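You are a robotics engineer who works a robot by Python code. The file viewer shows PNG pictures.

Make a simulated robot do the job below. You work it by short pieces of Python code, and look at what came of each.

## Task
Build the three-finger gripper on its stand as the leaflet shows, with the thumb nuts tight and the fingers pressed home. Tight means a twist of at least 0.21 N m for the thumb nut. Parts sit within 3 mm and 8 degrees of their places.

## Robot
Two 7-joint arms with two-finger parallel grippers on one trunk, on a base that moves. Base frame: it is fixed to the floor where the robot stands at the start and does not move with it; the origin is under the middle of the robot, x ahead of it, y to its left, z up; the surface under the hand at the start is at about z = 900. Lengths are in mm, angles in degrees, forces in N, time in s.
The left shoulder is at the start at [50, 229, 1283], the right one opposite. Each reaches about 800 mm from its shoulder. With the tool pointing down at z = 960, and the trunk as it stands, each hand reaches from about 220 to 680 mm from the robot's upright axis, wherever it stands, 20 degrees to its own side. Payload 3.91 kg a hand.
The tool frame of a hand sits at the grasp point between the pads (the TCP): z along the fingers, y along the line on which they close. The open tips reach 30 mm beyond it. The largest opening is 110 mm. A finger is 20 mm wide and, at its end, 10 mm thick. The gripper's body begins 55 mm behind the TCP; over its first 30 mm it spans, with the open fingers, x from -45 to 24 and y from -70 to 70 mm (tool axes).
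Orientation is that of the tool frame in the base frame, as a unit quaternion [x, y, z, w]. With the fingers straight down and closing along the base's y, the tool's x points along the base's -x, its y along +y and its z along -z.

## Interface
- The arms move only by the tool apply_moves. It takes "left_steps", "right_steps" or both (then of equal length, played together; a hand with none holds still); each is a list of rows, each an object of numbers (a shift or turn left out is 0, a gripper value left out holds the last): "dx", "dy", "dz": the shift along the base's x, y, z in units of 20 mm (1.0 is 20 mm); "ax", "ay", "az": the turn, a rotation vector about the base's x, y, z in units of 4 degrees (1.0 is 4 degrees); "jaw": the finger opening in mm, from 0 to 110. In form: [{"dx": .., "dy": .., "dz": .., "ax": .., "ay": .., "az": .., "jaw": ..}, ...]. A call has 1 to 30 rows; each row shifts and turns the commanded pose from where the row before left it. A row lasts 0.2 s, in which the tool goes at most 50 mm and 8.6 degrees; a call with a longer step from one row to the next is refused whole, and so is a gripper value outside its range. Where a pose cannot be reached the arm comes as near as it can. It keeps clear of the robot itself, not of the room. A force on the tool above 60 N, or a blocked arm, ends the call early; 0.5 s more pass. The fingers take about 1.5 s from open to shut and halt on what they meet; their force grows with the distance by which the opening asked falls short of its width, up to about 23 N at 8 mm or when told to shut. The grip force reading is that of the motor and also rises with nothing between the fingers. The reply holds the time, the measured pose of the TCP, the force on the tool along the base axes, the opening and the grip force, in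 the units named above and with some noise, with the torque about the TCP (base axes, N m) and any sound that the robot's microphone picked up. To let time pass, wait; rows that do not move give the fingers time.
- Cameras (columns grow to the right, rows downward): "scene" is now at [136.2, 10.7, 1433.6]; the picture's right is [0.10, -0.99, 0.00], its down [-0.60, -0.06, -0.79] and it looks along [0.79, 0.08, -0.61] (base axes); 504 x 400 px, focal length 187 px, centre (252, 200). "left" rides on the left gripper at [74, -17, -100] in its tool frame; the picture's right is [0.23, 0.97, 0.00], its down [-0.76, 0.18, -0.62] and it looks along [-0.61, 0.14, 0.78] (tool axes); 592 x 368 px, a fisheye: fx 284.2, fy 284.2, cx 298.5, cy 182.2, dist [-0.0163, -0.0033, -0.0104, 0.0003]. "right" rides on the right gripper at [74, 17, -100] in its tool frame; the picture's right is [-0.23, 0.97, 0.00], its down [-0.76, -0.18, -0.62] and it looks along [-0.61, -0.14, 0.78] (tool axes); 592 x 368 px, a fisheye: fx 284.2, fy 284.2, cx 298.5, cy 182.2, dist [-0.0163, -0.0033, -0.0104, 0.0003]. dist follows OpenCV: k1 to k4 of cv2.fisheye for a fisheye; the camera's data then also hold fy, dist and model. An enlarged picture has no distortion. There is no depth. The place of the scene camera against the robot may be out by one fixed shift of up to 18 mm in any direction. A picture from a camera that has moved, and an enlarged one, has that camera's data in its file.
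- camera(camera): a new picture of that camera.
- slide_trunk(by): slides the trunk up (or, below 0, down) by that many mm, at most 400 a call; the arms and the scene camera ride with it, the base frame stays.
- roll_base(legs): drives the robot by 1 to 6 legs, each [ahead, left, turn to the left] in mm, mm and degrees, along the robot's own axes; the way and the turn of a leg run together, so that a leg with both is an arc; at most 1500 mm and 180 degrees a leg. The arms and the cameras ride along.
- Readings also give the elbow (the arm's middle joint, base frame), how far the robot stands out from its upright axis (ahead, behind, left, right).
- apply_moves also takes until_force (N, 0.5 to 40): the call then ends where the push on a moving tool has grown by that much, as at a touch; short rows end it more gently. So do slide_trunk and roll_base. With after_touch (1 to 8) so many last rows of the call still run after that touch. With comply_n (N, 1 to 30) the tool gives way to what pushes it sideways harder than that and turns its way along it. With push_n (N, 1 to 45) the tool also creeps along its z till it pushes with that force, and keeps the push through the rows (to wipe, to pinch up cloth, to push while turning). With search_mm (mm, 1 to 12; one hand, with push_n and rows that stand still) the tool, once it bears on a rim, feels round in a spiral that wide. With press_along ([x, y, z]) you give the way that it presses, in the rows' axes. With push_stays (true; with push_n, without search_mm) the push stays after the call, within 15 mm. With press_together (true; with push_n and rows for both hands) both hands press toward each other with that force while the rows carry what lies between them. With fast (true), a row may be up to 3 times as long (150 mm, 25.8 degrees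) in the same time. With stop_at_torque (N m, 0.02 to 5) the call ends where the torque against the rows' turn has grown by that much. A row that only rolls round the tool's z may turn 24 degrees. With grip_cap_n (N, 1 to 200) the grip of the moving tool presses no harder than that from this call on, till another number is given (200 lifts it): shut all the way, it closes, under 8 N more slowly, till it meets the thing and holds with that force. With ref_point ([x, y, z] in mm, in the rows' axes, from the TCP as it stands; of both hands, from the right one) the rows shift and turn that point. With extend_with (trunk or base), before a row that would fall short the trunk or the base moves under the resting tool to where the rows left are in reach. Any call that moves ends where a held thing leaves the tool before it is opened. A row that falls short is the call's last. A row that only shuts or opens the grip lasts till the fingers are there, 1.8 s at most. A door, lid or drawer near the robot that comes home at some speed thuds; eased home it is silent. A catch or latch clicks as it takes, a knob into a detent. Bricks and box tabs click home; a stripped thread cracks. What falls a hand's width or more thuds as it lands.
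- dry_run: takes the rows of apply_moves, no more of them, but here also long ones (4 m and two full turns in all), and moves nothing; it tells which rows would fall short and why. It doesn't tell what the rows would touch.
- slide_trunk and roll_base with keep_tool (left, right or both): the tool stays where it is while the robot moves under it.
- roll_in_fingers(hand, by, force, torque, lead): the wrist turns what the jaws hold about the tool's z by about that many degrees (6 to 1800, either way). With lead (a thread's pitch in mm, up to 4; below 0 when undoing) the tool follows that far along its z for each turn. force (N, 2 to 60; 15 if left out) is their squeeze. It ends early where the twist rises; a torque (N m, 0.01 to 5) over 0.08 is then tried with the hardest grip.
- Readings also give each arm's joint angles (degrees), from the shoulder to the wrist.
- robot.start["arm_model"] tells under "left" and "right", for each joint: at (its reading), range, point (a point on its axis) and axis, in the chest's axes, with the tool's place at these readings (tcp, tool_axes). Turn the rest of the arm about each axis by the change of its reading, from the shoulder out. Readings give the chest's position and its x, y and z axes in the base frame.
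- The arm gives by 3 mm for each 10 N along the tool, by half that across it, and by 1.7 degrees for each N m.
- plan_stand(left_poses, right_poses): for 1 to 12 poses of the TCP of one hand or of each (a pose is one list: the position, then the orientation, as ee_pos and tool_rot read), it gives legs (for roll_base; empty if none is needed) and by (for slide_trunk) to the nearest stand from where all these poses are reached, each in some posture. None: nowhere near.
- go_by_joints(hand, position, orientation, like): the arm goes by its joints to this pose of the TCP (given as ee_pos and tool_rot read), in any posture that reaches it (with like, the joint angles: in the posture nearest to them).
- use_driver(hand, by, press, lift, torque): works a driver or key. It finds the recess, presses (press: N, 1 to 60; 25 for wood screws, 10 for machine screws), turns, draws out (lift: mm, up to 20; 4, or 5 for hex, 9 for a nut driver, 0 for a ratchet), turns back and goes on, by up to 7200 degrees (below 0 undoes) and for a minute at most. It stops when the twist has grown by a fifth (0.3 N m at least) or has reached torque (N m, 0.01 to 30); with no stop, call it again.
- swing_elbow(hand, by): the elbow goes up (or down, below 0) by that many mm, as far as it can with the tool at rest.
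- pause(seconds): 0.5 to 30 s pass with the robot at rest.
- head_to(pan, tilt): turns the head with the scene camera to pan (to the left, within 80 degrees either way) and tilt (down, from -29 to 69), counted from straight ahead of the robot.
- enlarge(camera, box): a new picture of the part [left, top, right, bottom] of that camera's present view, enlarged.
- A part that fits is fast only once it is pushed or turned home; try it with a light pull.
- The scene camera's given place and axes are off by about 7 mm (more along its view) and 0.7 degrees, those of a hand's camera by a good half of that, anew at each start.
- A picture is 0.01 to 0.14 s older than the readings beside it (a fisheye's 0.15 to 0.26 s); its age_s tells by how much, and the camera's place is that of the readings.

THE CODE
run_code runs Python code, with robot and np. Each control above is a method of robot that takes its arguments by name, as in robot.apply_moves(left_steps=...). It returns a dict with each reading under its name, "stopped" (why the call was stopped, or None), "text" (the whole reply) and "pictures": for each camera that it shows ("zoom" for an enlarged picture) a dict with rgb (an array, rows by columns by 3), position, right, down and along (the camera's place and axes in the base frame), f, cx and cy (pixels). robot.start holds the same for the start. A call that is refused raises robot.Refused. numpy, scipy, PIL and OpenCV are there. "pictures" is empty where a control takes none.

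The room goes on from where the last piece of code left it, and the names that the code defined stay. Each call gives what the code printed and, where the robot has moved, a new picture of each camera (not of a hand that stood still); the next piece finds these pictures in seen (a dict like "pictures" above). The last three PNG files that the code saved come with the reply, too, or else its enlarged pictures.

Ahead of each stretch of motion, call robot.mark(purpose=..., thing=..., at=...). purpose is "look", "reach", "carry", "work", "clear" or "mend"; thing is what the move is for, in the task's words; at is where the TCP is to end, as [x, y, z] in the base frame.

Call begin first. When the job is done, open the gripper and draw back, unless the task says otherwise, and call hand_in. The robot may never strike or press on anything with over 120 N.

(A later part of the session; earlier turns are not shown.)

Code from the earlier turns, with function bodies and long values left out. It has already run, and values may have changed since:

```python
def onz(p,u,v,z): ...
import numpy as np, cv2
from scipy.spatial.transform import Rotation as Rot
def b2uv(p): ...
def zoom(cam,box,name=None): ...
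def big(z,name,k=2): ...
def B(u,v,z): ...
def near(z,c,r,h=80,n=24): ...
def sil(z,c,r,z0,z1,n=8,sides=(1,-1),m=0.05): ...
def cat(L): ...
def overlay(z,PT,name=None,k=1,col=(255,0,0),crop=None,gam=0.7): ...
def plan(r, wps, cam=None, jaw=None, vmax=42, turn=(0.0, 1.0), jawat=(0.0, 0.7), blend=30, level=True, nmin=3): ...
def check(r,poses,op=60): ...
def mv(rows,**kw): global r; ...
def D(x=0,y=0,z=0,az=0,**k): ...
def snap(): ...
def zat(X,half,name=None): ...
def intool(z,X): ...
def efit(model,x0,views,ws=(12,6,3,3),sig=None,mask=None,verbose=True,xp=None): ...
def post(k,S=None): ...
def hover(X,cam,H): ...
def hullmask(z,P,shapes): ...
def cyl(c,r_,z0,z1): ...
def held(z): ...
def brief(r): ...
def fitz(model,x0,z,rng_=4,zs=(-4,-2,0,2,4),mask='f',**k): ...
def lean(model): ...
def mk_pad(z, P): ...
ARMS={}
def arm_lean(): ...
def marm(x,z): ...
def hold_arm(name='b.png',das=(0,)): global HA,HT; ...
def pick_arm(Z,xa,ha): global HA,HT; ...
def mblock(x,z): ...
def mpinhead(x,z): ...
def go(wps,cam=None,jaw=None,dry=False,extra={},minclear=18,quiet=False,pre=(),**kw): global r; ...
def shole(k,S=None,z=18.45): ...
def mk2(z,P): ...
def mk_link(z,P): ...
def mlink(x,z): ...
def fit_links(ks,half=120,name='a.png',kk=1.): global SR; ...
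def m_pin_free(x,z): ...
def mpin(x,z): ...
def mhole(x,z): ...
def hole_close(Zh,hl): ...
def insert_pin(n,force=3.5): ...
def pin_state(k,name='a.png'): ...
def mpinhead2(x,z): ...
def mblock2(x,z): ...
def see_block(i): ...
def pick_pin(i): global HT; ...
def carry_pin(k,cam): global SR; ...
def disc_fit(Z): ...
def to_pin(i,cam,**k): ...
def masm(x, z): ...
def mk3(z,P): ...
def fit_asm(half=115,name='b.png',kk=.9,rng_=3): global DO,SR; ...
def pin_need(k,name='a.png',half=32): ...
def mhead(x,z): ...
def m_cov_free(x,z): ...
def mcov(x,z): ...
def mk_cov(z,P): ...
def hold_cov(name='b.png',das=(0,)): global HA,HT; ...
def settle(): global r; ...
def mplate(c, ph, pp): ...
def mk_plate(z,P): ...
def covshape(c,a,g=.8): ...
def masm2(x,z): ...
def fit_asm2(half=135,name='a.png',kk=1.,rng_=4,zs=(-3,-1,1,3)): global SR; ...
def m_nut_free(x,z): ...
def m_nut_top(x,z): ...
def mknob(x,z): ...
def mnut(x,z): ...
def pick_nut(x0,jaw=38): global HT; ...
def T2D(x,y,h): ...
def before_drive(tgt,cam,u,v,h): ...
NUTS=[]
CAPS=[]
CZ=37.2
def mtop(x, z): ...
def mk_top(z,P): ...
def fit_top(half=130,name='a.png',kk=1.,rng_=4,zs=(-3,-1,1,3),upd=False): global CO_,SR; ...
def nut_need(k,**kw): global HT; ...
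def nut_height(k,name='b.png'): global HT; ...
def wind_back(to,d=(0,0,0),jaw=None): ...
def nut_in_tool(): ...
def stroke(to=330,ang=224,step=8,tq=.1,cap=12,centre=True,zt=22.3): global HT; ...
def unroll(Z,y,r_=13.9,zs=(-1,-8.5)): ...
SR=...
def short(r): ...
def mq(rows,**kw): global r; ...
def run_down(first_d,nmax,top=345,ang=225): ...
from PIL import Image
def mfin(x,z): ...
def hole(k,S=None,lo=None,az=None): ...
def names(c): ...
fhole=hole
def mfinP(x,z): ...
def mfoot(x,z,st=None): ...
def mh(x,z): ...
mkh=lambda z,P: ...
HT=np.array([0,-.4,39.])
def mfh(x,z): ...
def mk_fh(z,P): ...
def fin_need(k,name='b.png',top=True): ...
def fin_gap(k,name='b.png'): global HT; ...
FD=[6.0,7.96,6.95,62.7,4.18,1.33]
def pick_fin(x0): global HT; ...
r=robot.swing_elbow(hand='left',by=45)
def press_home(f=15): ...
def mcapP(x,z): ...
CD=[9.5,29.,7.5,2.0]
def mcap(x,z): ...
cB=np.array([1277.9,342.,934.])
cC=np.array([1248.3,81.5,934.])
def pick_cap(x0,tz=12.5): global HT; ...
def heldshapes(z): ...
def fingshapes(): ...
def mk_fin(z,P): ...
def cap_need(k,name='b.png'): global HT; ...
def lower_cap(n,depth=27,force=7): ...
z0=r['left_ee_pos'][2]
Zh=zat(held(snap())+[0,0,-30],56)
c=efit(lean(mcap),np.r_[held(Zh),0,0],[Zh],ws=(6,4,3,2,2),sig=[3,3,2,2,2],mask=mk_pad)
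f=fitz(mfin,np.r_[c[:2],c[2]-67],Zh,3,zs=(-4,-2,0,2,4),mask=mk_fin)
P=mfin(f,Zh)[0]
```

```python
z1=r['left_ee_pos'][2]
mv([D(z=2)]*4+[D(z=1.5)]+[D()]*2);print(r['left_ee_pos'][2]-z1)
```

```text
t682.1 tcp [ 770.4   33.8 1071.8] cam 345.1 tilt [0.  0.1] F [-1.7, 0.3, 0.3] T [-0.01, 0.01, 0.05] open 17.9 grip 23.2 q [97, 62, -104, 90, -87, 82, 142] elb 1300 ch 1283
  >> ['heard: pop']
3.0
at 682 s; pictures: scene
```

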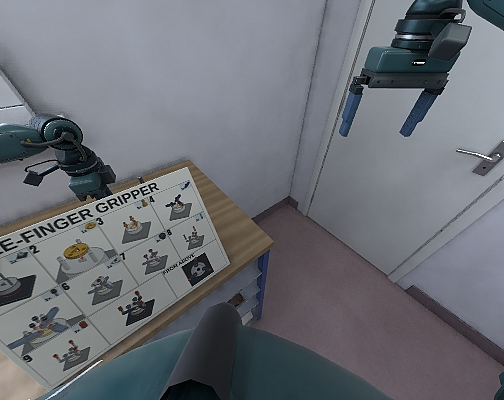

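```python
robot.mark(purpose='mend',thing='cap',at=[770,33,1069])
mv([D(z=-1.5)]*2+[D()]*5,push_n=14);print(r['left_ee_pos'][2]-z1);print([l for l in r['text'].split('\n') if 'heard' in l or 'sound' in l])
def cap_seat(name='b.png'):
    Zh=zat(held(snap())+[0,0,-30],56)
    c=efit(lean(mcap),np.r_[held(Zh),0,0],[Zh],ws=(6,4,3,2,2),sig=[3,3,2,2,2],mask=mk_pad);print(intool(Zh,c[:3]))
    f=fitz(mfin,np.r_[c[:2],c[2]-66.5],Zh,3,zs=(-4,-2,0,2,4),mask=mk_fin);d=c[:3]-f
    v=Zh['position']-f;u=v[:2]/np.hypot(*v[:2]);k=v[2]/np.hypot(*v[:2])
    print('cap top over collar foot',d,'if coaxial',round(d[2]-(d[:2]@u)*k,2))
    P=mfin(f,Zh)[0];overlay(Zh,np.vstack([P[mk_fin(Zh,P)],lean(mcap)(c,Zh)[0]]),name,k=1,gam=.6)
cap_seat()
```

```text
t683.7 tcp [ 769.8   34.5 1070. ] cam 345.1 tilt [-0.1 -0.5] F [2.6, 0.6, 14.9] T [-0.02, -0.04, 0.03] open 17.9 grip 22.6 q [96, 62, -103, 90, -87, 82, 142] elb 1299 ch 1284
  >> ['heard: snap']
1.2000000000000455
['heard: snap']
fit n 63/94 med 0.18 inl 0.83 | [-0.1  0.1 12.9]
fit n 44 med 0.16 inl 0.82 | cap top over collar foot [-0.3  0.1 65.8] if coaxial 66.55
at 684 s; pictures: scene, b.png
```

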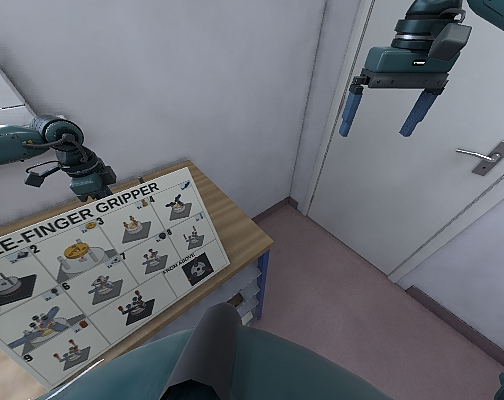

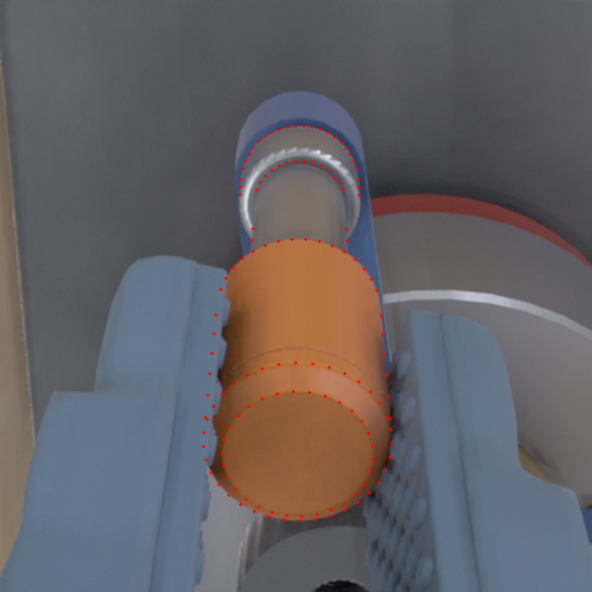

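```python
CAPS.append(0)
def heldshapes(z): return []
p=np.array(r['left_ee_pos'])
W=[p+[0,0,42],B(700,-305,1100),np.r_[cB[:2],1040],np.r_[cB[:2],990]]
rows=go(W+[np.r_[cB[:2],946]],cam=275,jaw=32,blend=14,dry=True,minclear=28,turn=(.15,.9))
if rows:
    robot.mark(purpose='clear',thing='cap',at=[770,34,1110])
    mv([D(z=3),D(jaw=32)])
    robot.mark(purpose='reach',thing='cap',at=[1278,342,947])
    go(W,cam=275,jaw=32,blend=14,turn=(.15,.9));settle()
    Z=zat(cB-[0,0,12],42);x=fitz(mcap,cB,Z,7,zs=(-3,0,3));print(x,intool(Z,x));overlay(Z,mcap(x,Z),'a.png')
```

```text
22 rows; arm clear 80 hand clear 37 short 0.0 q end [ 108.  144. -112.   84. -103.   78.  -11.]
t684.5 tcp [ 770.4   32.6 1065.9] cam 345.1 tilt [-0.1 -0.5] F [0.1, 0.1, -0.1] T [0.0, -0.01, 0.0] open 32.3 grip 0.1 q [96, 62, -104, 90, -87, 82, 142] elb 1291 ch 1285
21 rows; arm clear 78 hand clear 38 short 0.0 q end [ 104.  144. -105.   88. -101.   83.  -10.]
t689.2 tcp [1278.8  342.8  987.3] cam 275.1 tilt [-0.3  0.2] F [-0.3, 0.9, 0.1] T [0.0, 0.0, -0.01] open 32.3 grip 0.0 q [104, 144, -106, 88, -101, 82, -10] elb 1224 ch 1286
fit n 94 med 0.36 inl 0.86 | [1279.1  343.4  933.5] [ 0.2  0.7 53.4]
at 690 s; pictures: scene, left, a.png
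```

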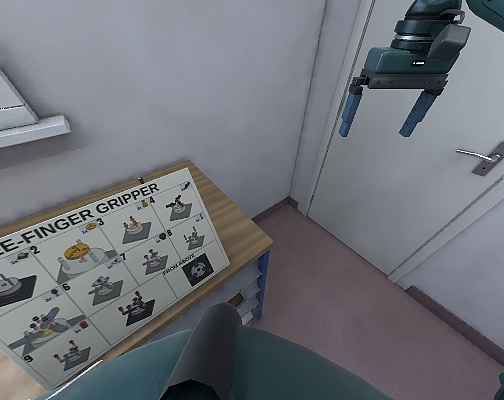

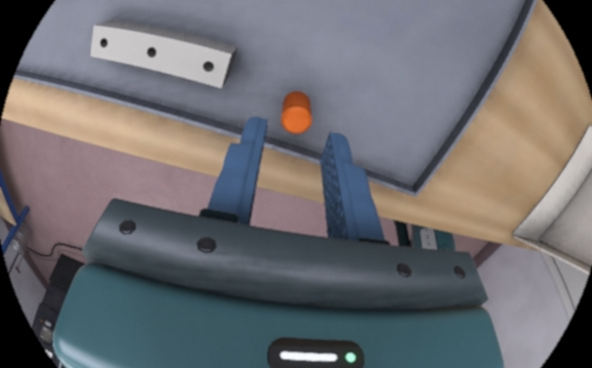

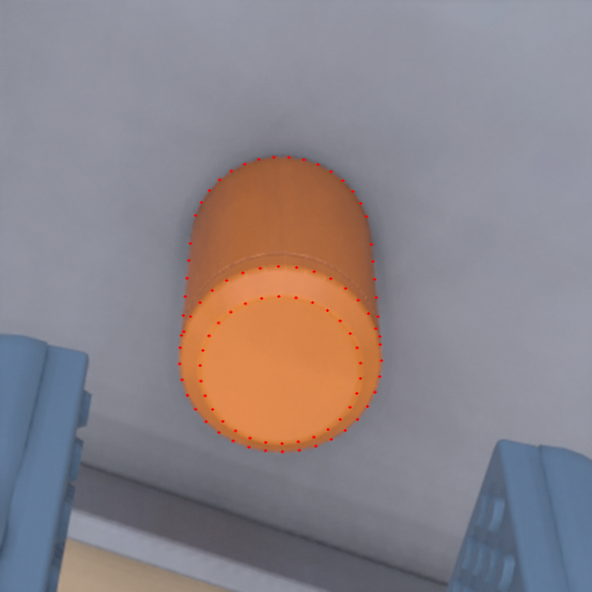

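```python
Z0=snap();print([intool(Z0,onz(Z0,u,v,920)) for u,v in [(234,50),(223,87)]])
if min(abs(intool(Z0,onz(Z0,u,v,920))[1]) for u,v in [(234,50),(223,87)])>32: print(pick_cap(x),short(r))
```

```text
[array([ 34.6, -45.9,  66.6]), array([  9. , -49.6,  66.7])]
fit n 93 med 0.36 inl 0.86 | [1279.1  343.4  933.5] [ 0.2  0.6 53.5]
t692.0 tcp [1276.3  341.6  948.1] cam 275.1 tilt [-0.3  0.2] F [-0.3, -0.5, 0.7] T [0.01, 0.02, 0.02] open 32.3 grip 0.0 q [96, 140, -115, 86, -94, 70, -9] elb 1245 ch 1279
fit n 94 med 0.31 inl 0.88 | [ 0.3 -1.1 11.9]
t693.6 tcp [1279.   343.2  946.8] cam 275.1 tilt [-0.3  0.2] F [0.5, 0.0, -0.3] T [-0.02, -0.02, 0.0] open 18.0 grip 22.8 q [95, 140, -115, 85, -92, 68, -10] elb 1248 ch 1277
fit n 64/94 med 0.31 inl 0.84 | [1277.8  343.   933.9    0.3    0.1] held [-0.5  0.1 11.9]
True cam 275 z 946.8 F [0.0, -0.1, 0.1] Tz 0.0 open 18.0 elb 1248
at 694 s; pictures: scene, left, a.png, b.png
```

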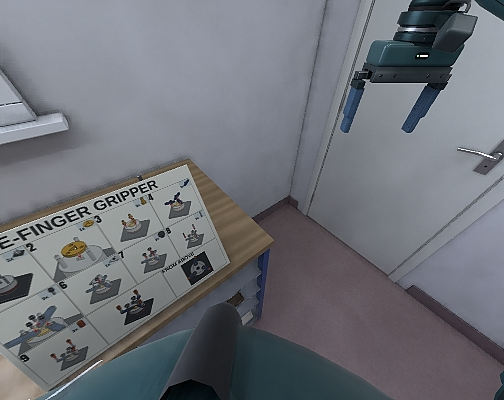

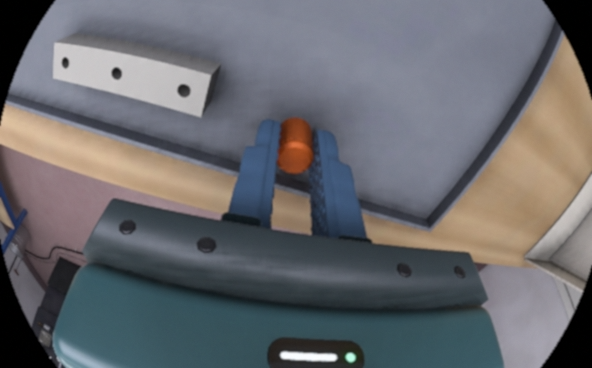

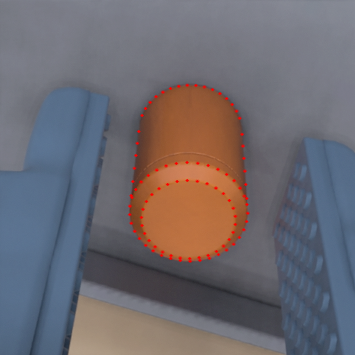

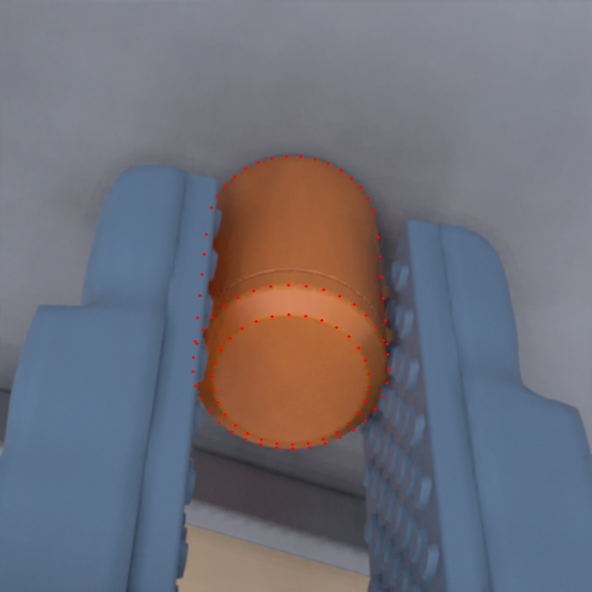

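```python
def heldshapes(z): return [cyl(held(z),9.9,-29.3,0)]
SR=np.array([700.5,-.6,971.,36.25]);ARMS[1]=136.9
robot.mark(purpose='carry',thing='cap',at=[636,42,1068])
p=np.array(r['left_ee_pos']);H=hover(fhole(1)+[0,0,62.7+29+19],272,HT);print(H)
W=[np.r_[p[:2],1010],B(700,-305,1105),B(420,-295,1128),B(300,-275,1128),H+[0,0,10],H]
if go(W,cam=272,blend=22,minclear=28):
    settle();n=cap_need(1)
```

```text
[ 636.5   42.  1112. ]
24 rows; arm clear 49 hand clear 37 short 0.0 q end [ 88.  41. -82.  80. -92.  96.  79.]
t699.9 tcp [ 636.3   42.3 1111.9] cam 272.0 tilt [-0.3 -0. ] F [0.5, 0.5, 0.1] T [0.01, -0.01, 0.05] open 18.0 grip 22.8 q [87, 41, -81, 81, -94, 96, 80] elb 1273 ch 1284
fit n 64/94 med 0.38 inl 0.88 | fit n 96 med 0.43 inl 0.83 | 
held [-1.7  0.1 13.4] lean [-1.  0.] finger [635.4  42.9 987.9] need [0.82, 0.44, -19.1]
at 700 s; pictures: scene, left, b.png
```

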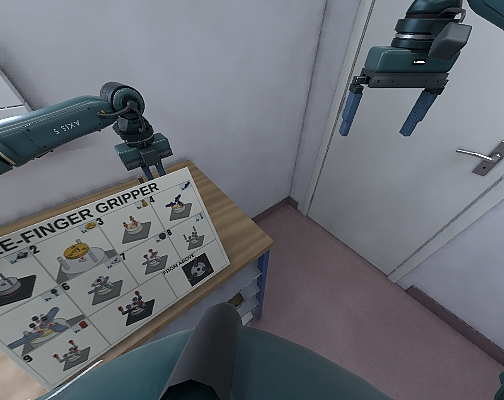

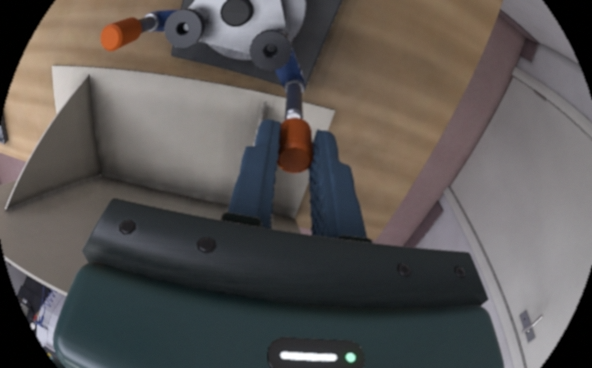

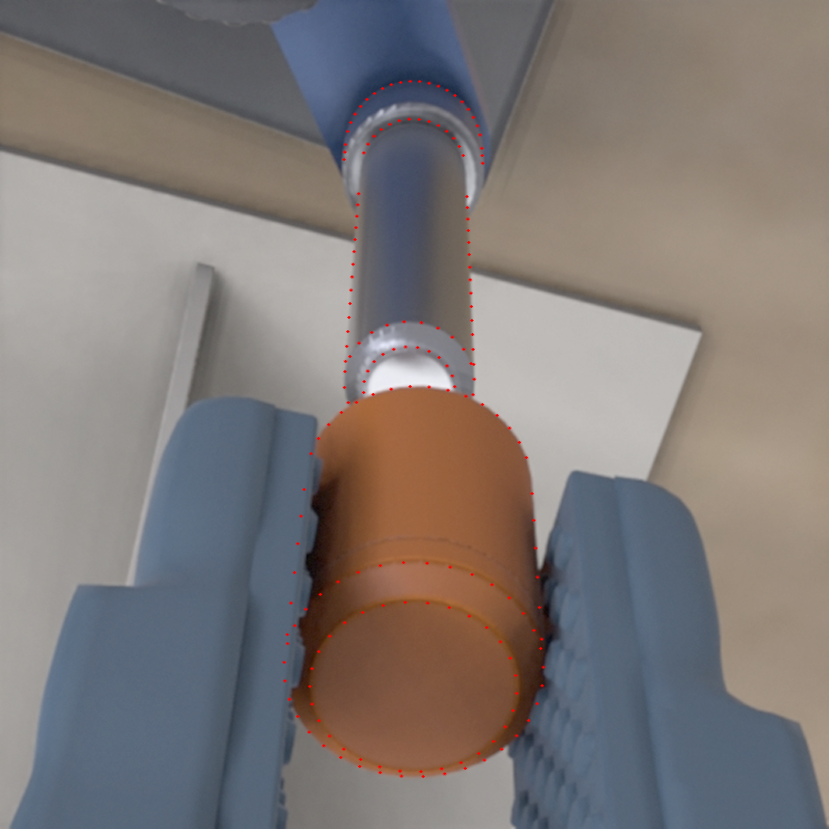

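```python
lower_cap(np.array([.7,.8,-19.8]),depth=25)
went=1111.9-r['left_ee_pos'][2]
if went>39:
    robot.mark(purpose='work',thing='cap',at=[636,43,1067])
    mv([D()]*7,push_n=14);print(1111.9-r['left_ee_pos'][2]);cap_seat()
else:
    settle();zat(held(snap())+[0,0,-30],56,'b.png')
```

```text
t703.6 tcp [ 636.4   43.  1068.1] cam 272.0 tilt [-0.3  0.1] F [0.2, 0.3, 0.6] T [0.03, 0.0, 0.03] open 18.0 grip 22.7 q [82, 42, -83, 81, -96, 91, 80] elb 1252 ch 1284
cam 272 z 1068.1 F [0.2, 0.3, 0.6] Tz 0.03 open 18.0 elb 1252  went 43.9 onto finger 24.1
t705.2 tcp [ 635.8   42.1 1067.1] cam 272.0 tilt [-0.5 -0.2] F [1.1, 0.8, 13.7] T [0.07, -0.07, -0.04] open 18.0 grip 22.0 q [82, 42, -82, 81, -96, 91, 80] elb 1252 ch 1284
44.80000000000018
fit n 64/94 med 0.41 inl 0.83 | [-1.6  0.2 13.1]
fit n 46 med 0.34 inl 0.91 | cap top over collar foot [-1.1  1.9 64.1] if coaxial 69.19
at 705 s; pictures: scene, left, b.png
```

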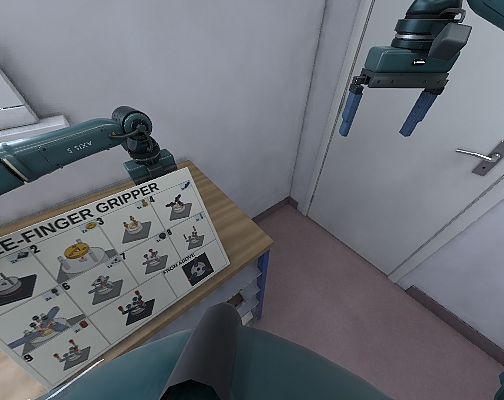

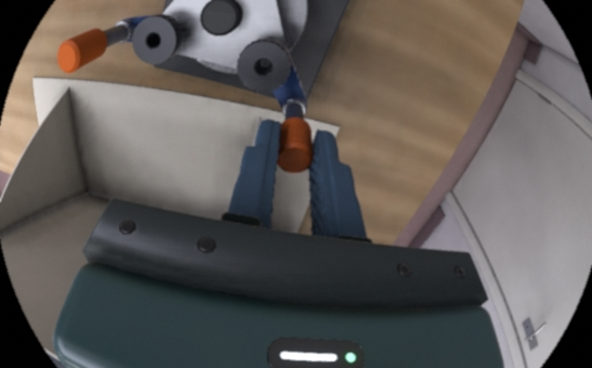

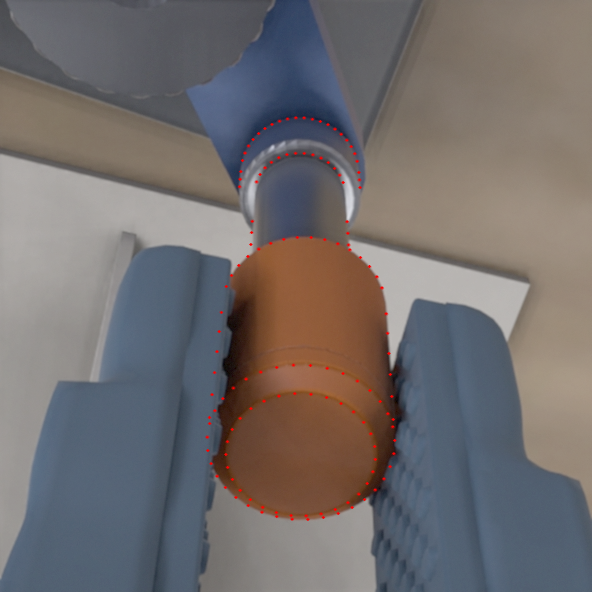

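```python
Zr0=zoom('right',[560,50,592,82],'c.png')
mv([D(z=-1.5)]*3+[D()]*3);print(short(r))
cap_seat()
```

```text
t706.5 tcp [ 635.5   42.  1066.8] cam 272.2 tilt [-0.6 -0.4] F [1.7, 1.2, 20.3] T [0.06, -0.06, -0.01] open 18.0 grip 22.9 q [82, 42, -82, 81, -96, 91, 80] elb 1252 ch 1283
cam 272 z 1066.8 F [1.7, 1.2, 20.3] Tz -0.01 open 18.0 elb 1252 
fit n 65/94 med 0.31 inl 0.88 | [-1.7  0.2 13.2]
fit n 46 med 0.25 inl 0.89 | cap top over collar foot [-1.4  2.2 63.7] if coaxial 69.66
at 707 s; pictures: scene, c.png, b.png
```

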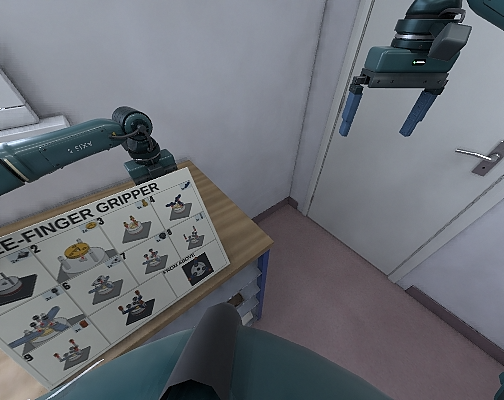

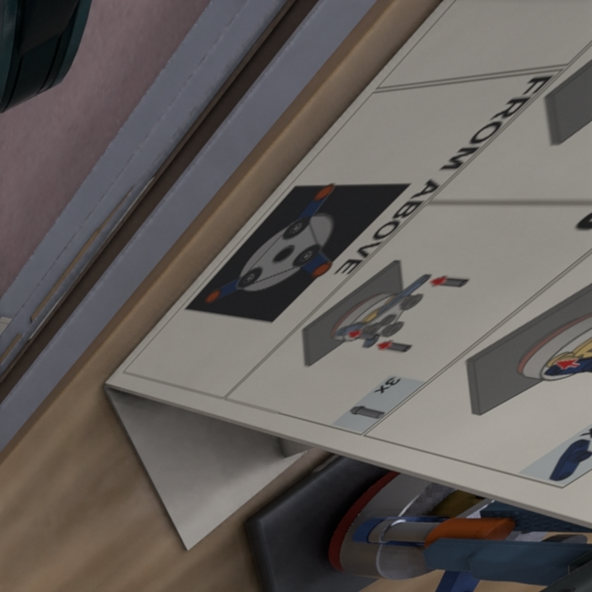

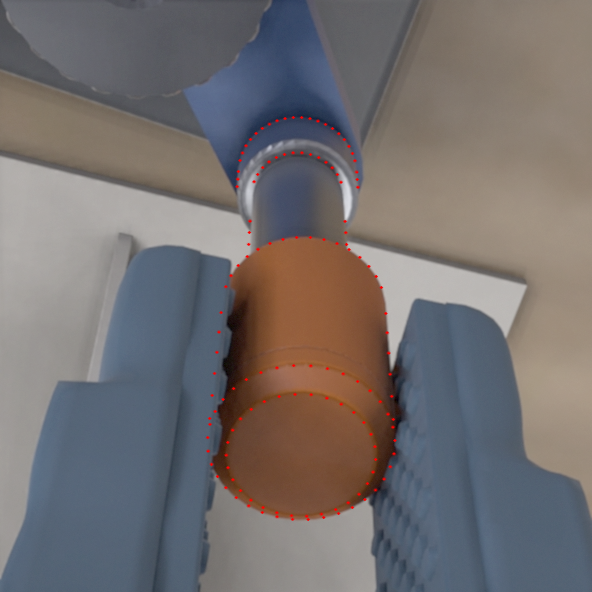

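```python
def settle():
    global r
    r=robot.pause(seconds=.5)
    h=[l for l in r['text'].split('\n') if 'heard' in l]
    if h: print('  >>',h)
    return r
CAPS.append(1)
robot.mark(purpose='clear',thing='cap',at=[636,42,1112])
mv([D(z=3),D(z=3),D(jaw=32)]);settle()
def heldshapes(z): return []
def mcf(x,z):
    # finger with its cap: x = collar foot, cap top height
    c=np.array(x[:3]);b=c[2]
    return cat([near(z,c,FD[1],h=75,n=20),sil(z,c,FD[1],b+.5,b+FD[2]-1,n=3),sil(z,c,FD[0],b+13,b+x[3]-CD[1]-10,n=6),near(z,c+[0,0,FD[2]],FD[0],h=70,n=14),mcap(c+[0,0,x[3]],z)])
Zh=zat(fhole(1)+[0,0,36],56)
c=fitz(mcap,fhole(1)+[0,0,67],Zh,4,zs=(-3,0,3),mask=mk_pad)
y=efit(mcf,np.r_[c[:2],c[2]-67.5,67.5],[Zh],ws=(10,6,3,2),sig=[3,3,4,4],mask=mk_pad);print(y);overlay(Zh,mcf(y,Zh),'b.png',k=1.2)
Z0_=zat(fhole(0)+[0,0,36],45,'a.png')
```

```text
t707.5 tcp [ 637.7   44.2 1062.6] cam 272.1 tilt [-0.2 -0.1] F [-0.1, 0.4, 0.4] T [0.0, 0.01, -0.04] open 32.1 grip 0.0 q [82, 42, -83, 81, -96, 90, 80] elb 1246 ch 1283
fit n 93 med 0.30 inl 0.80 | fit n 144/146 med 0.43 inl 0.83 | [636.5  43.  988.2  67.9]
at 708 s; pictures: scene, left, b.png, a.png
```

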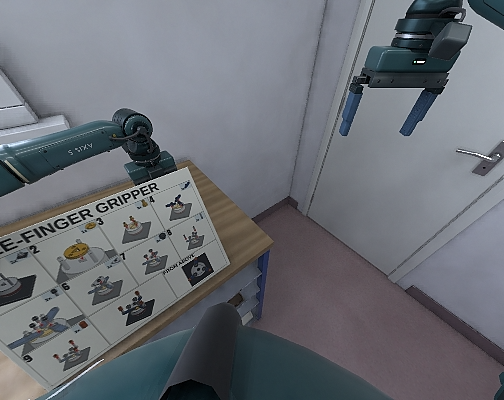

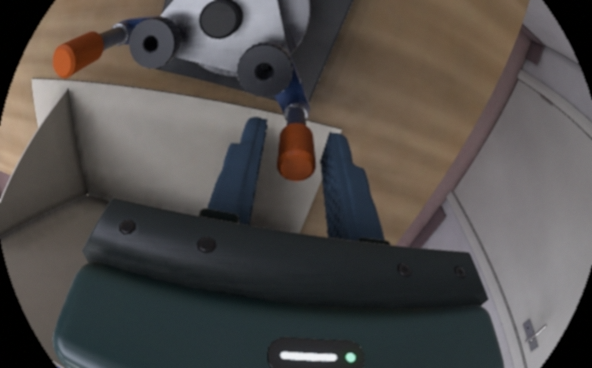

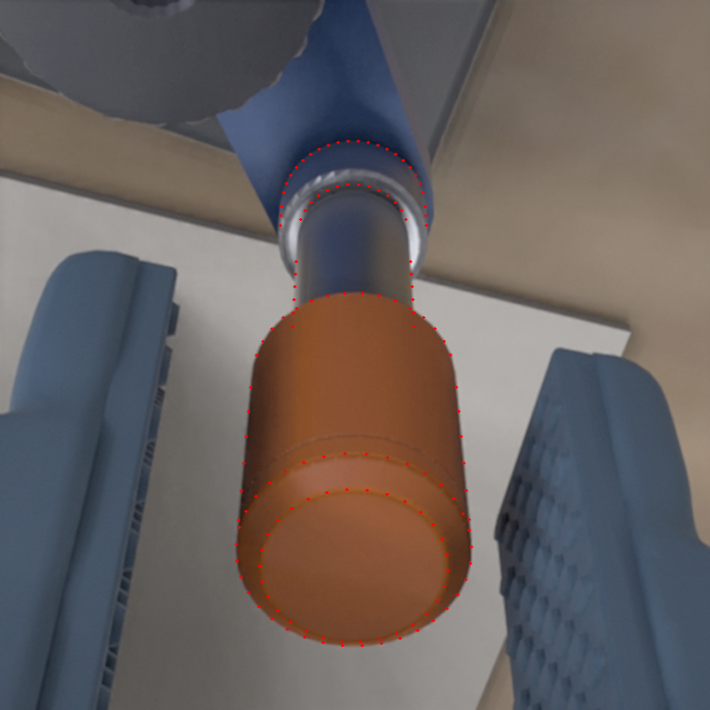

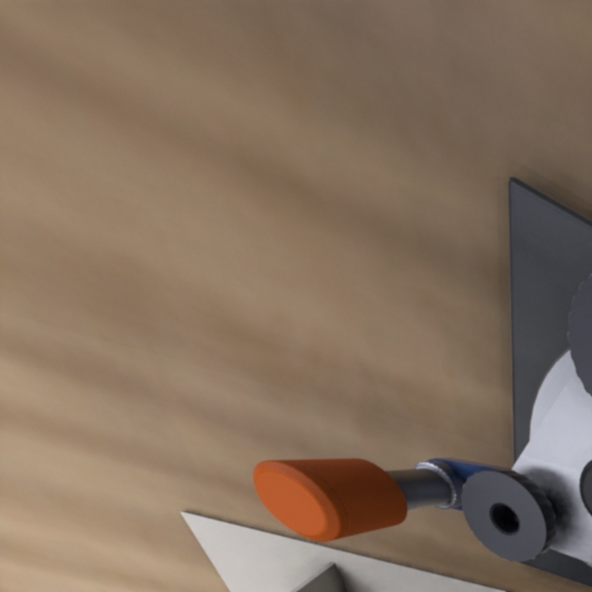

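```python
mk0=lambda z,P: hullmask(z,P,[cyl(post(k,SR),15,CZ+12,CZ+22.3) for k in NUTS])
c=fitz(mcap,fhole(0)+[0,0,67],Z0_,4,zs=(-3,0,3),mask=mk0)
y=efit(mcf,np.r_[c[:2],c[2]-67.5,67.5],[Z0_],ws=(6,4,3,2),sig=[3,3,4,4],mask=mk0);print(y);overlay(Z0_,mcf(y,Z0_),'b.png',k=1.2)
p=np.array(r['left_ee_pos'])
W=[p+[0,0,50],B(340,-290,1114),B(700,-320,1100),np.r_[cC[:2],1040],np.r_[cC[:2],990]]
rows=go(W+[np.r_[cC[:2],946]],cam=265,jaw=32,blend=14,dry=True,minclear=24,turn=(.4,.9))
if rows:
    robot.mark(purpose='reach',thing='cap',at=[1248,82,948])
    go(W,cam=265,jaw=32,blend=14,turn=(.4,.9));settle()
    Z=zat(cC-[0,0,12],52);x=fitz(mcap,cC,Z,7,zs=(-3,0,3));print(x,intool(Z,x));overlay(Z,mcap(x,Z),'a.png')
```

```text
fit n 94 med 0.30 inl 0.95 | fit n 135/146 med 0.33 inl 0.88 | [772.2  33.5 987.7  67.9]
21 rows; arm clear 34 hand clear 35 short 0.0 q end [  66.   87. -110.   39.  -54.   63.  -22.]
20 rows; arm clear 34 hand clear 35 short 0.0 q end [  73.   92. -103.   45.  -67.   70.  -17.]
t712.4 tcp [1248.3   81.1  988.6] cam 265.1 tilt [-0.2 -0. ] F [-0.1, -0.5, -0.7] T [0.01, -0.02, -0.06] open 32.1 grip 0.1 q [64, 92, -94, 46, -67, 70, -17] elb 1275 ch 1281
fit n 94 med 0.40 inl 0.73 | [1248.4   81.2  934.2] [-1.8 -0.3 54.3]
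at 713 s; pictures: scene, left, b.png, a.png
```

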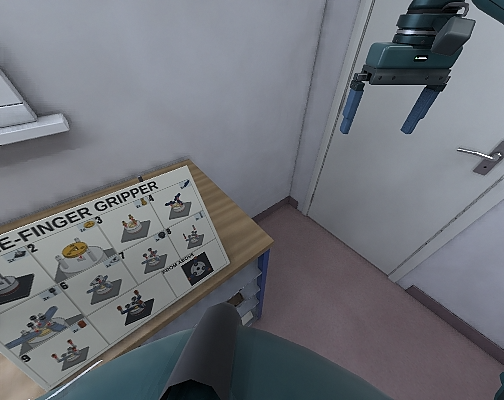

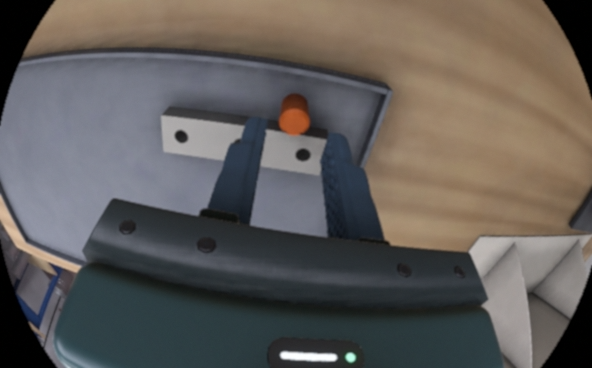

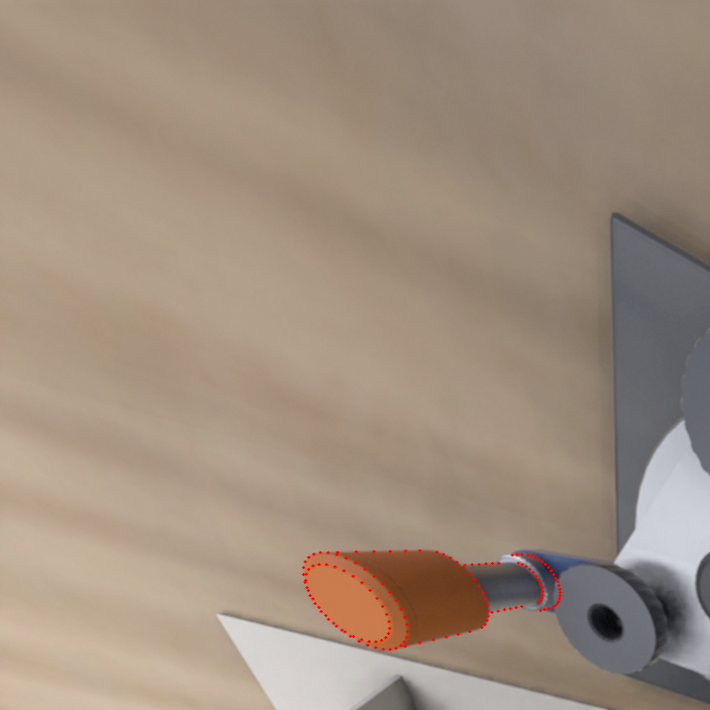

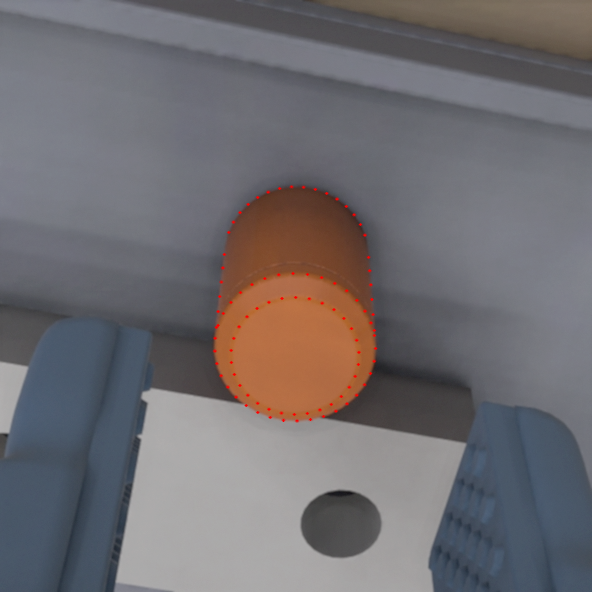

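```python
e=[intool(Z,onz(Z,u,v,921))-intool(Z,x) for u,v in [(465,441),(150,390)]];print(e)
if max(q[0] for q in e)<-13.5: print(pick_cap(x,tz=14),short(r))
```

```text
[array([-13.4,  25.9,  13.3]), array([-15.2, -15.9,  13.1])]
at 713 s; pictures: none, as the robot has not moved
```

```python
print(pick_cap(x,tz=17),short(r))
```

```text
fit n 94 med 0.39 inl 0.74 | [1248.4   81.   934.7] [-1.6 -0.3 53.8]
t714.9 tcp [1246.4   81.4  952.8] cam 265.0 tilt [-0.2 -0. ] F [-0.7, 0.3, 0.1] T [0.02, 0.0, 0.01] open 32.1 grip 0.1 q [59, 88, -98, 42, -59, 64, -20] elb 1262 ch 1281
fit n 94 med 0.44 inl 0.88 | [-0.5 -2.  17.6]
t716.3 tcp [1247.9   82.2  951.6] cam 265.0 tilt [-0.2 -0.2] F [-0.5, 0.2, 0.4] T [-0.01, -0.02, 0.02] open 18.3 grip 23.1 q [59, 88, -98, 42, -59, 64, -20] elb 1262 ch 1281
fit n 69/94 med 0.24 inl 0.97 | [1246.6   83.6  932.6   -0.9    0.1] held [-1.5  0.2 18.9]
True cam 265 z 951.6 F [0.2, 0.5, 0.4] Tz 0.0 open 18.3 elb 1262
at 717 s; pictures: scene, left, a.png, b.png
```

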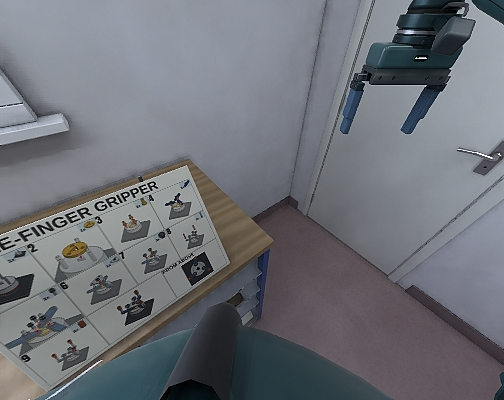

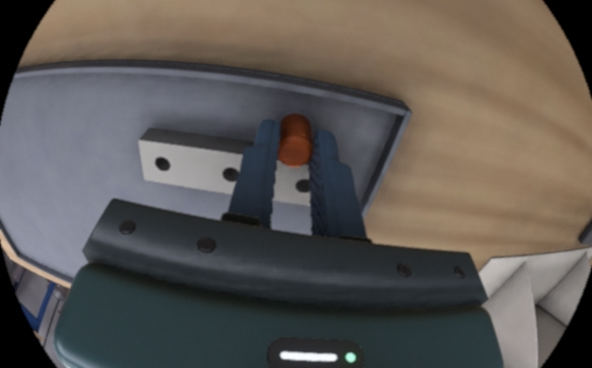

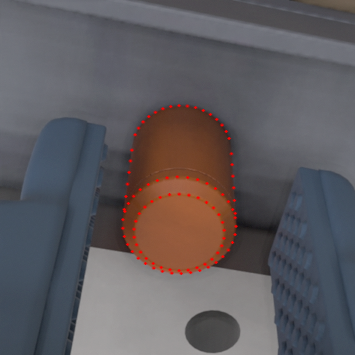

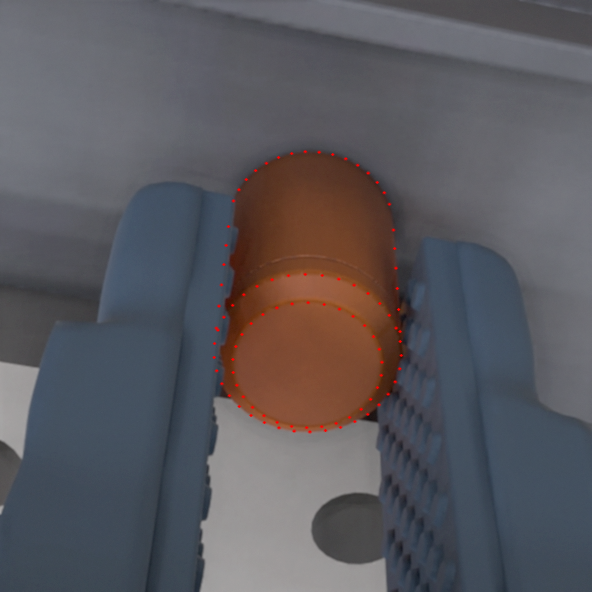

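```python
def heldshapes(z): return [cyl(held(z),9.9,-29.3,0)]
p=np.array(r['left_ee_pos']);H=hover(fhole(2)+[0,0,62.7+29+18],265,HT);print(H)
W=[np.r_[p[:2],1015],B(700,-360,1105),B(400,-388,1130),H+[0,0,10],H]
rows,poses=plan(r,W+[H-[0,0,50]],265,None,blend=22);print(check(r,poses))
print(r['left_elbow'],b2uv(r['left_elbow'][:2]))
Image.fromarray(np.zeros((8,8,3),np.uint8)).save('z.png')
```

```text
[ 693.1  -77.7 1118. ]
20 rows; arm clear 27 hand clear 139 short 0.0 q end [  82.   32.  -74.   42. -103.   93.   42.]
(np.float64(26.51950254118414), np.float64(139.0325123190377))
[1109.3, 321.4, 1261.9] [742.8 -75.3]
at 717 s; pictures: z.png
```

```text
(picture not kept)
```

```python
robot.mark(purpose='carry',thing='cap',at=[693,-77,1074])
if go(W,cam=265,blend=22,minclear=42):
    p=np.array(r['left_ee_pos']);rows,poses=plan(r,[p-[0,0,50]],265,None);ac,hc=check(r,poses)
    if ac<32: r=robot.swing_elbow(hand='left',by=45);brief(r)
    settle();n=cap_need(2)
```

```text
19 rows; arm clear 45 hand clear 139 short 0.0 q end [  87.   32.  -74.   42. -103.   98.   42.]
t720.9 tcp [ 693.4  -77.8 1119.9] cam 265.1 tilt [ 0. -0.] F [-0.5, 0.1, -0.1] T [0.03, 0.0, 0.0] open 18.3 grip 22.8 q [86, 32, -71, 42, -105, 98, 42] elb 1276 ch 1285
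4 rows; arm clear 27 hand clear 161 short 0.0 q end [  81.   32.  -72.   42. -105.   93.   42.]
t722.2 tcp [ 693.9  -78.7 1122.6] cam 264.7 tilt [-0.2  0.1] F [-0.1, 0.0, 0.2] T [-0.02, -0.03, 0.01] open 18.3 grip 22.7 q [98, 32, -104, 41, -78, 88, 42] elb 1318 ch 1285
fit n 69/94 med 0.33 inl 0.90 | fit n 86 med 0.40 inl 0.81 | 
held [-1.5  0.2 18.9] lean [-0.6  0.6] finger [692.6 -75.5 988.1] need [-0.75, 2.48, -24.03]
at 723 s; pictures: scene, left, b.png
```

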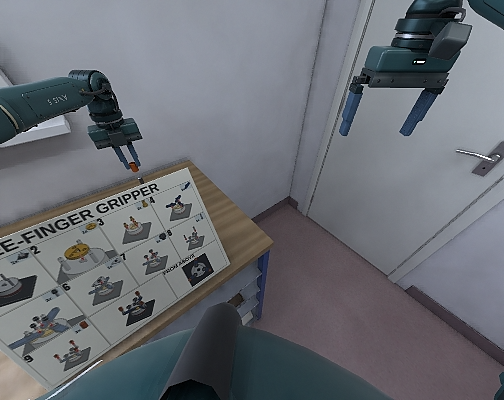

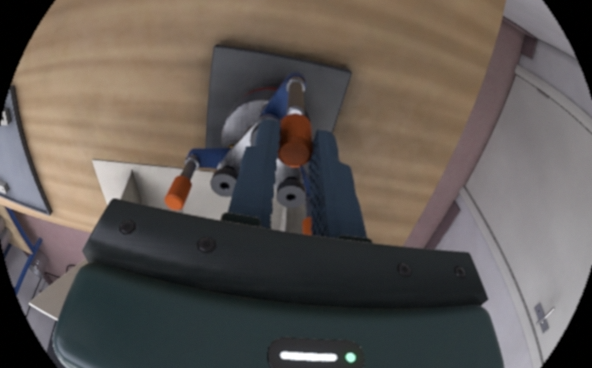

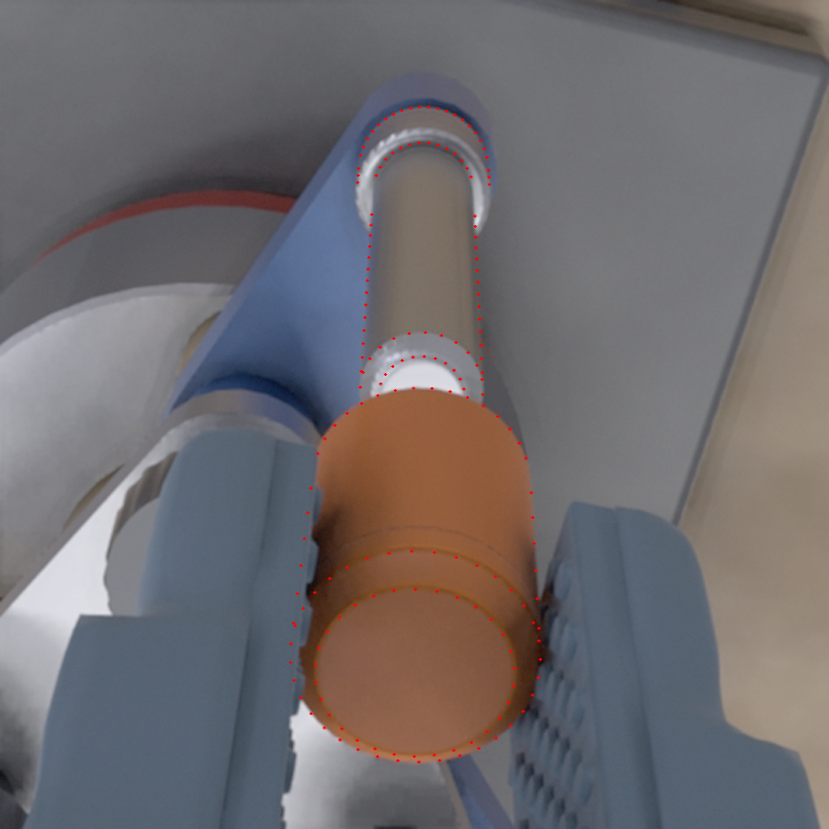

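```python
zz=r['left_ee_pos'][2]
lower_cap(np.array([-.85,2.4,-23.8]),depth=25)
went=zz-r['left_ee_pos'][2]
if went>43:
    robot.mark(purpose='work',thing='cap',at=[693,-76,1074])
    mv([D()]*7,push_n=12);print(zz-r['left_ee_pos'][2]);cap_seat()
else:
    settle();zat(held(snap())+[0,0,-30],56,'b.png')
```

```text
t726.0 tcp [ 693.6  -77.9 1074.3] cam 264.7 tilt [-0.1  0.1] F [0.5, -0.1, 0.6] T [0.0, 0.0, 0.0] open 18.3 grip 22.5 q [93, 33, -104, 43, -79, 83, 43] elb 1297 ch 1285
cam 265 z 1074.3 F [0.5, -0.1, 0.6] Tz 0.0 open 18.3 elb 1297  went 48.3 onto finger 24.5
t727.6 tcp [ 693.3  -78.3 1073.8] cam 265.0 tilt [-0.5 -0.2] F [1.9, -0.4, 11.8] T [-0.01, -0.04, 0.04] open 18.3 grip 22.8 q [93, 33, -104, 43, -79, 83, 43] elb 1295 ch 1285
48.799999999999955
fit n 70/94 med 0.37 inl 0.91 | [-1.5  0.1 18.8]
fit n 46 med 0.60 inl 0.80 | cap top over collar foot [ 0.1  0.1 67.5] if coaxial 67.77
at 728 s; pictures: scene, left, b.png
```

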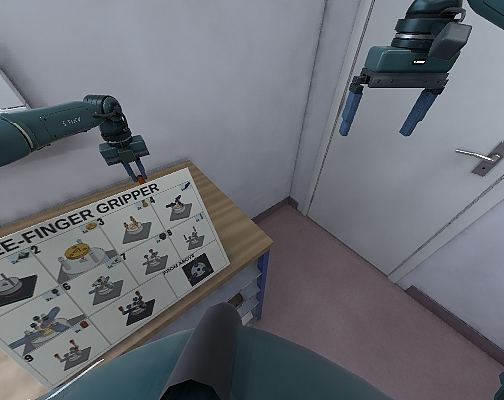

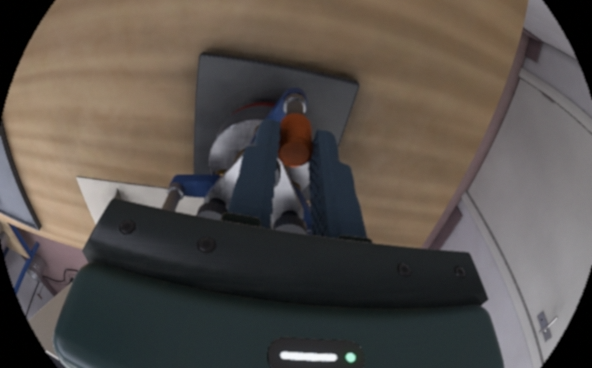

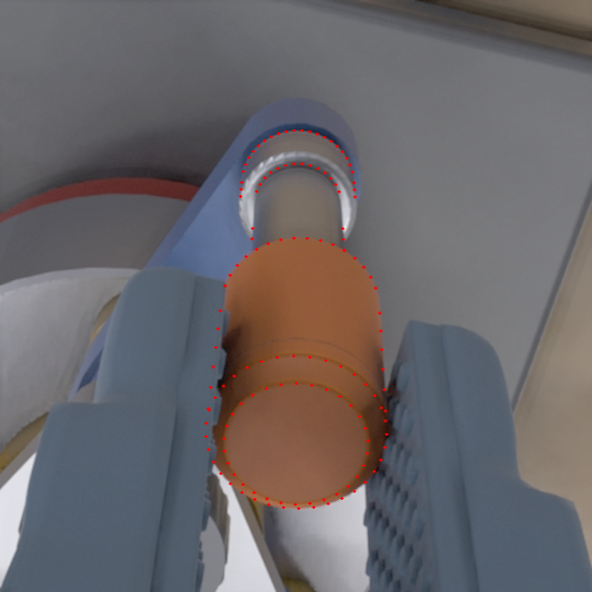

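```python
CAPS.append(2)
def heldshapes(z): return []
robot.mark(purpose='clear',thing='three-finger gripper',at=[700,-50,1190])
p=np.array(r['left_ee_pos'])
W=[p+[0,0,42],np.array([700,-55,1190.])]
if go(W,cam=268,jaw=100,blend=14,dry=True,jawat=(.35,1.),minclear=30):
    mv([D(z=3),D(jaw=32)])
    go(W,cam=268,jaw=100,blend=14,jawat=(.35,1.));settle()
    Z,x=fit_top(half=95,kk=1.5,rng_=6)
    Zf=zat(SR[:3]+[0,0,40],95);big(Zf,'b.png',2)
```

```text
6 rows; arm clear 77 hand clear 160 short 0.0 q end [ 105.   37. -103.   51.  -78.   94.   50.]
t729.2 tcp [ 693.7  -76.2 1067.5] cam 265.0 tilt [-0.1  0.1] F [-0.3, -1.0, 0.9] T [0.04, 0.0, -0.02] open 32.2 grip 0.0 q [92, 33, -104, 42, -79, 83, 42] elb 1293 ch 1285
6 rows; arm clear 74 hand clear 160 short 0.0 q end [ 105.   37. -103.   51.  -78.   95.   50.]
t730.8 tcp [ 698.   -56.3 1188.8] cam 267.9 tilt [-0.2  0.1] F [-0.1, 0.3, -0.6] T [0.04, 0.0, 0.01] open 99.6 grip 0.0 q [105, 36, -102, 50, -78, 95, 50] elb 1348 ch 1285
fit n 246 med 0.65 inl 0.89 | [700.1  -1.1 971.7  36.3] cover [0.07, 0.24, -0.23] links [[0.3, -0.1, 16.4], [-0.7, 0.0, 136.7], [-0.3, 0.7, 254.7]]
at 731 s; pictures: scene, left, a.png, b.png
```

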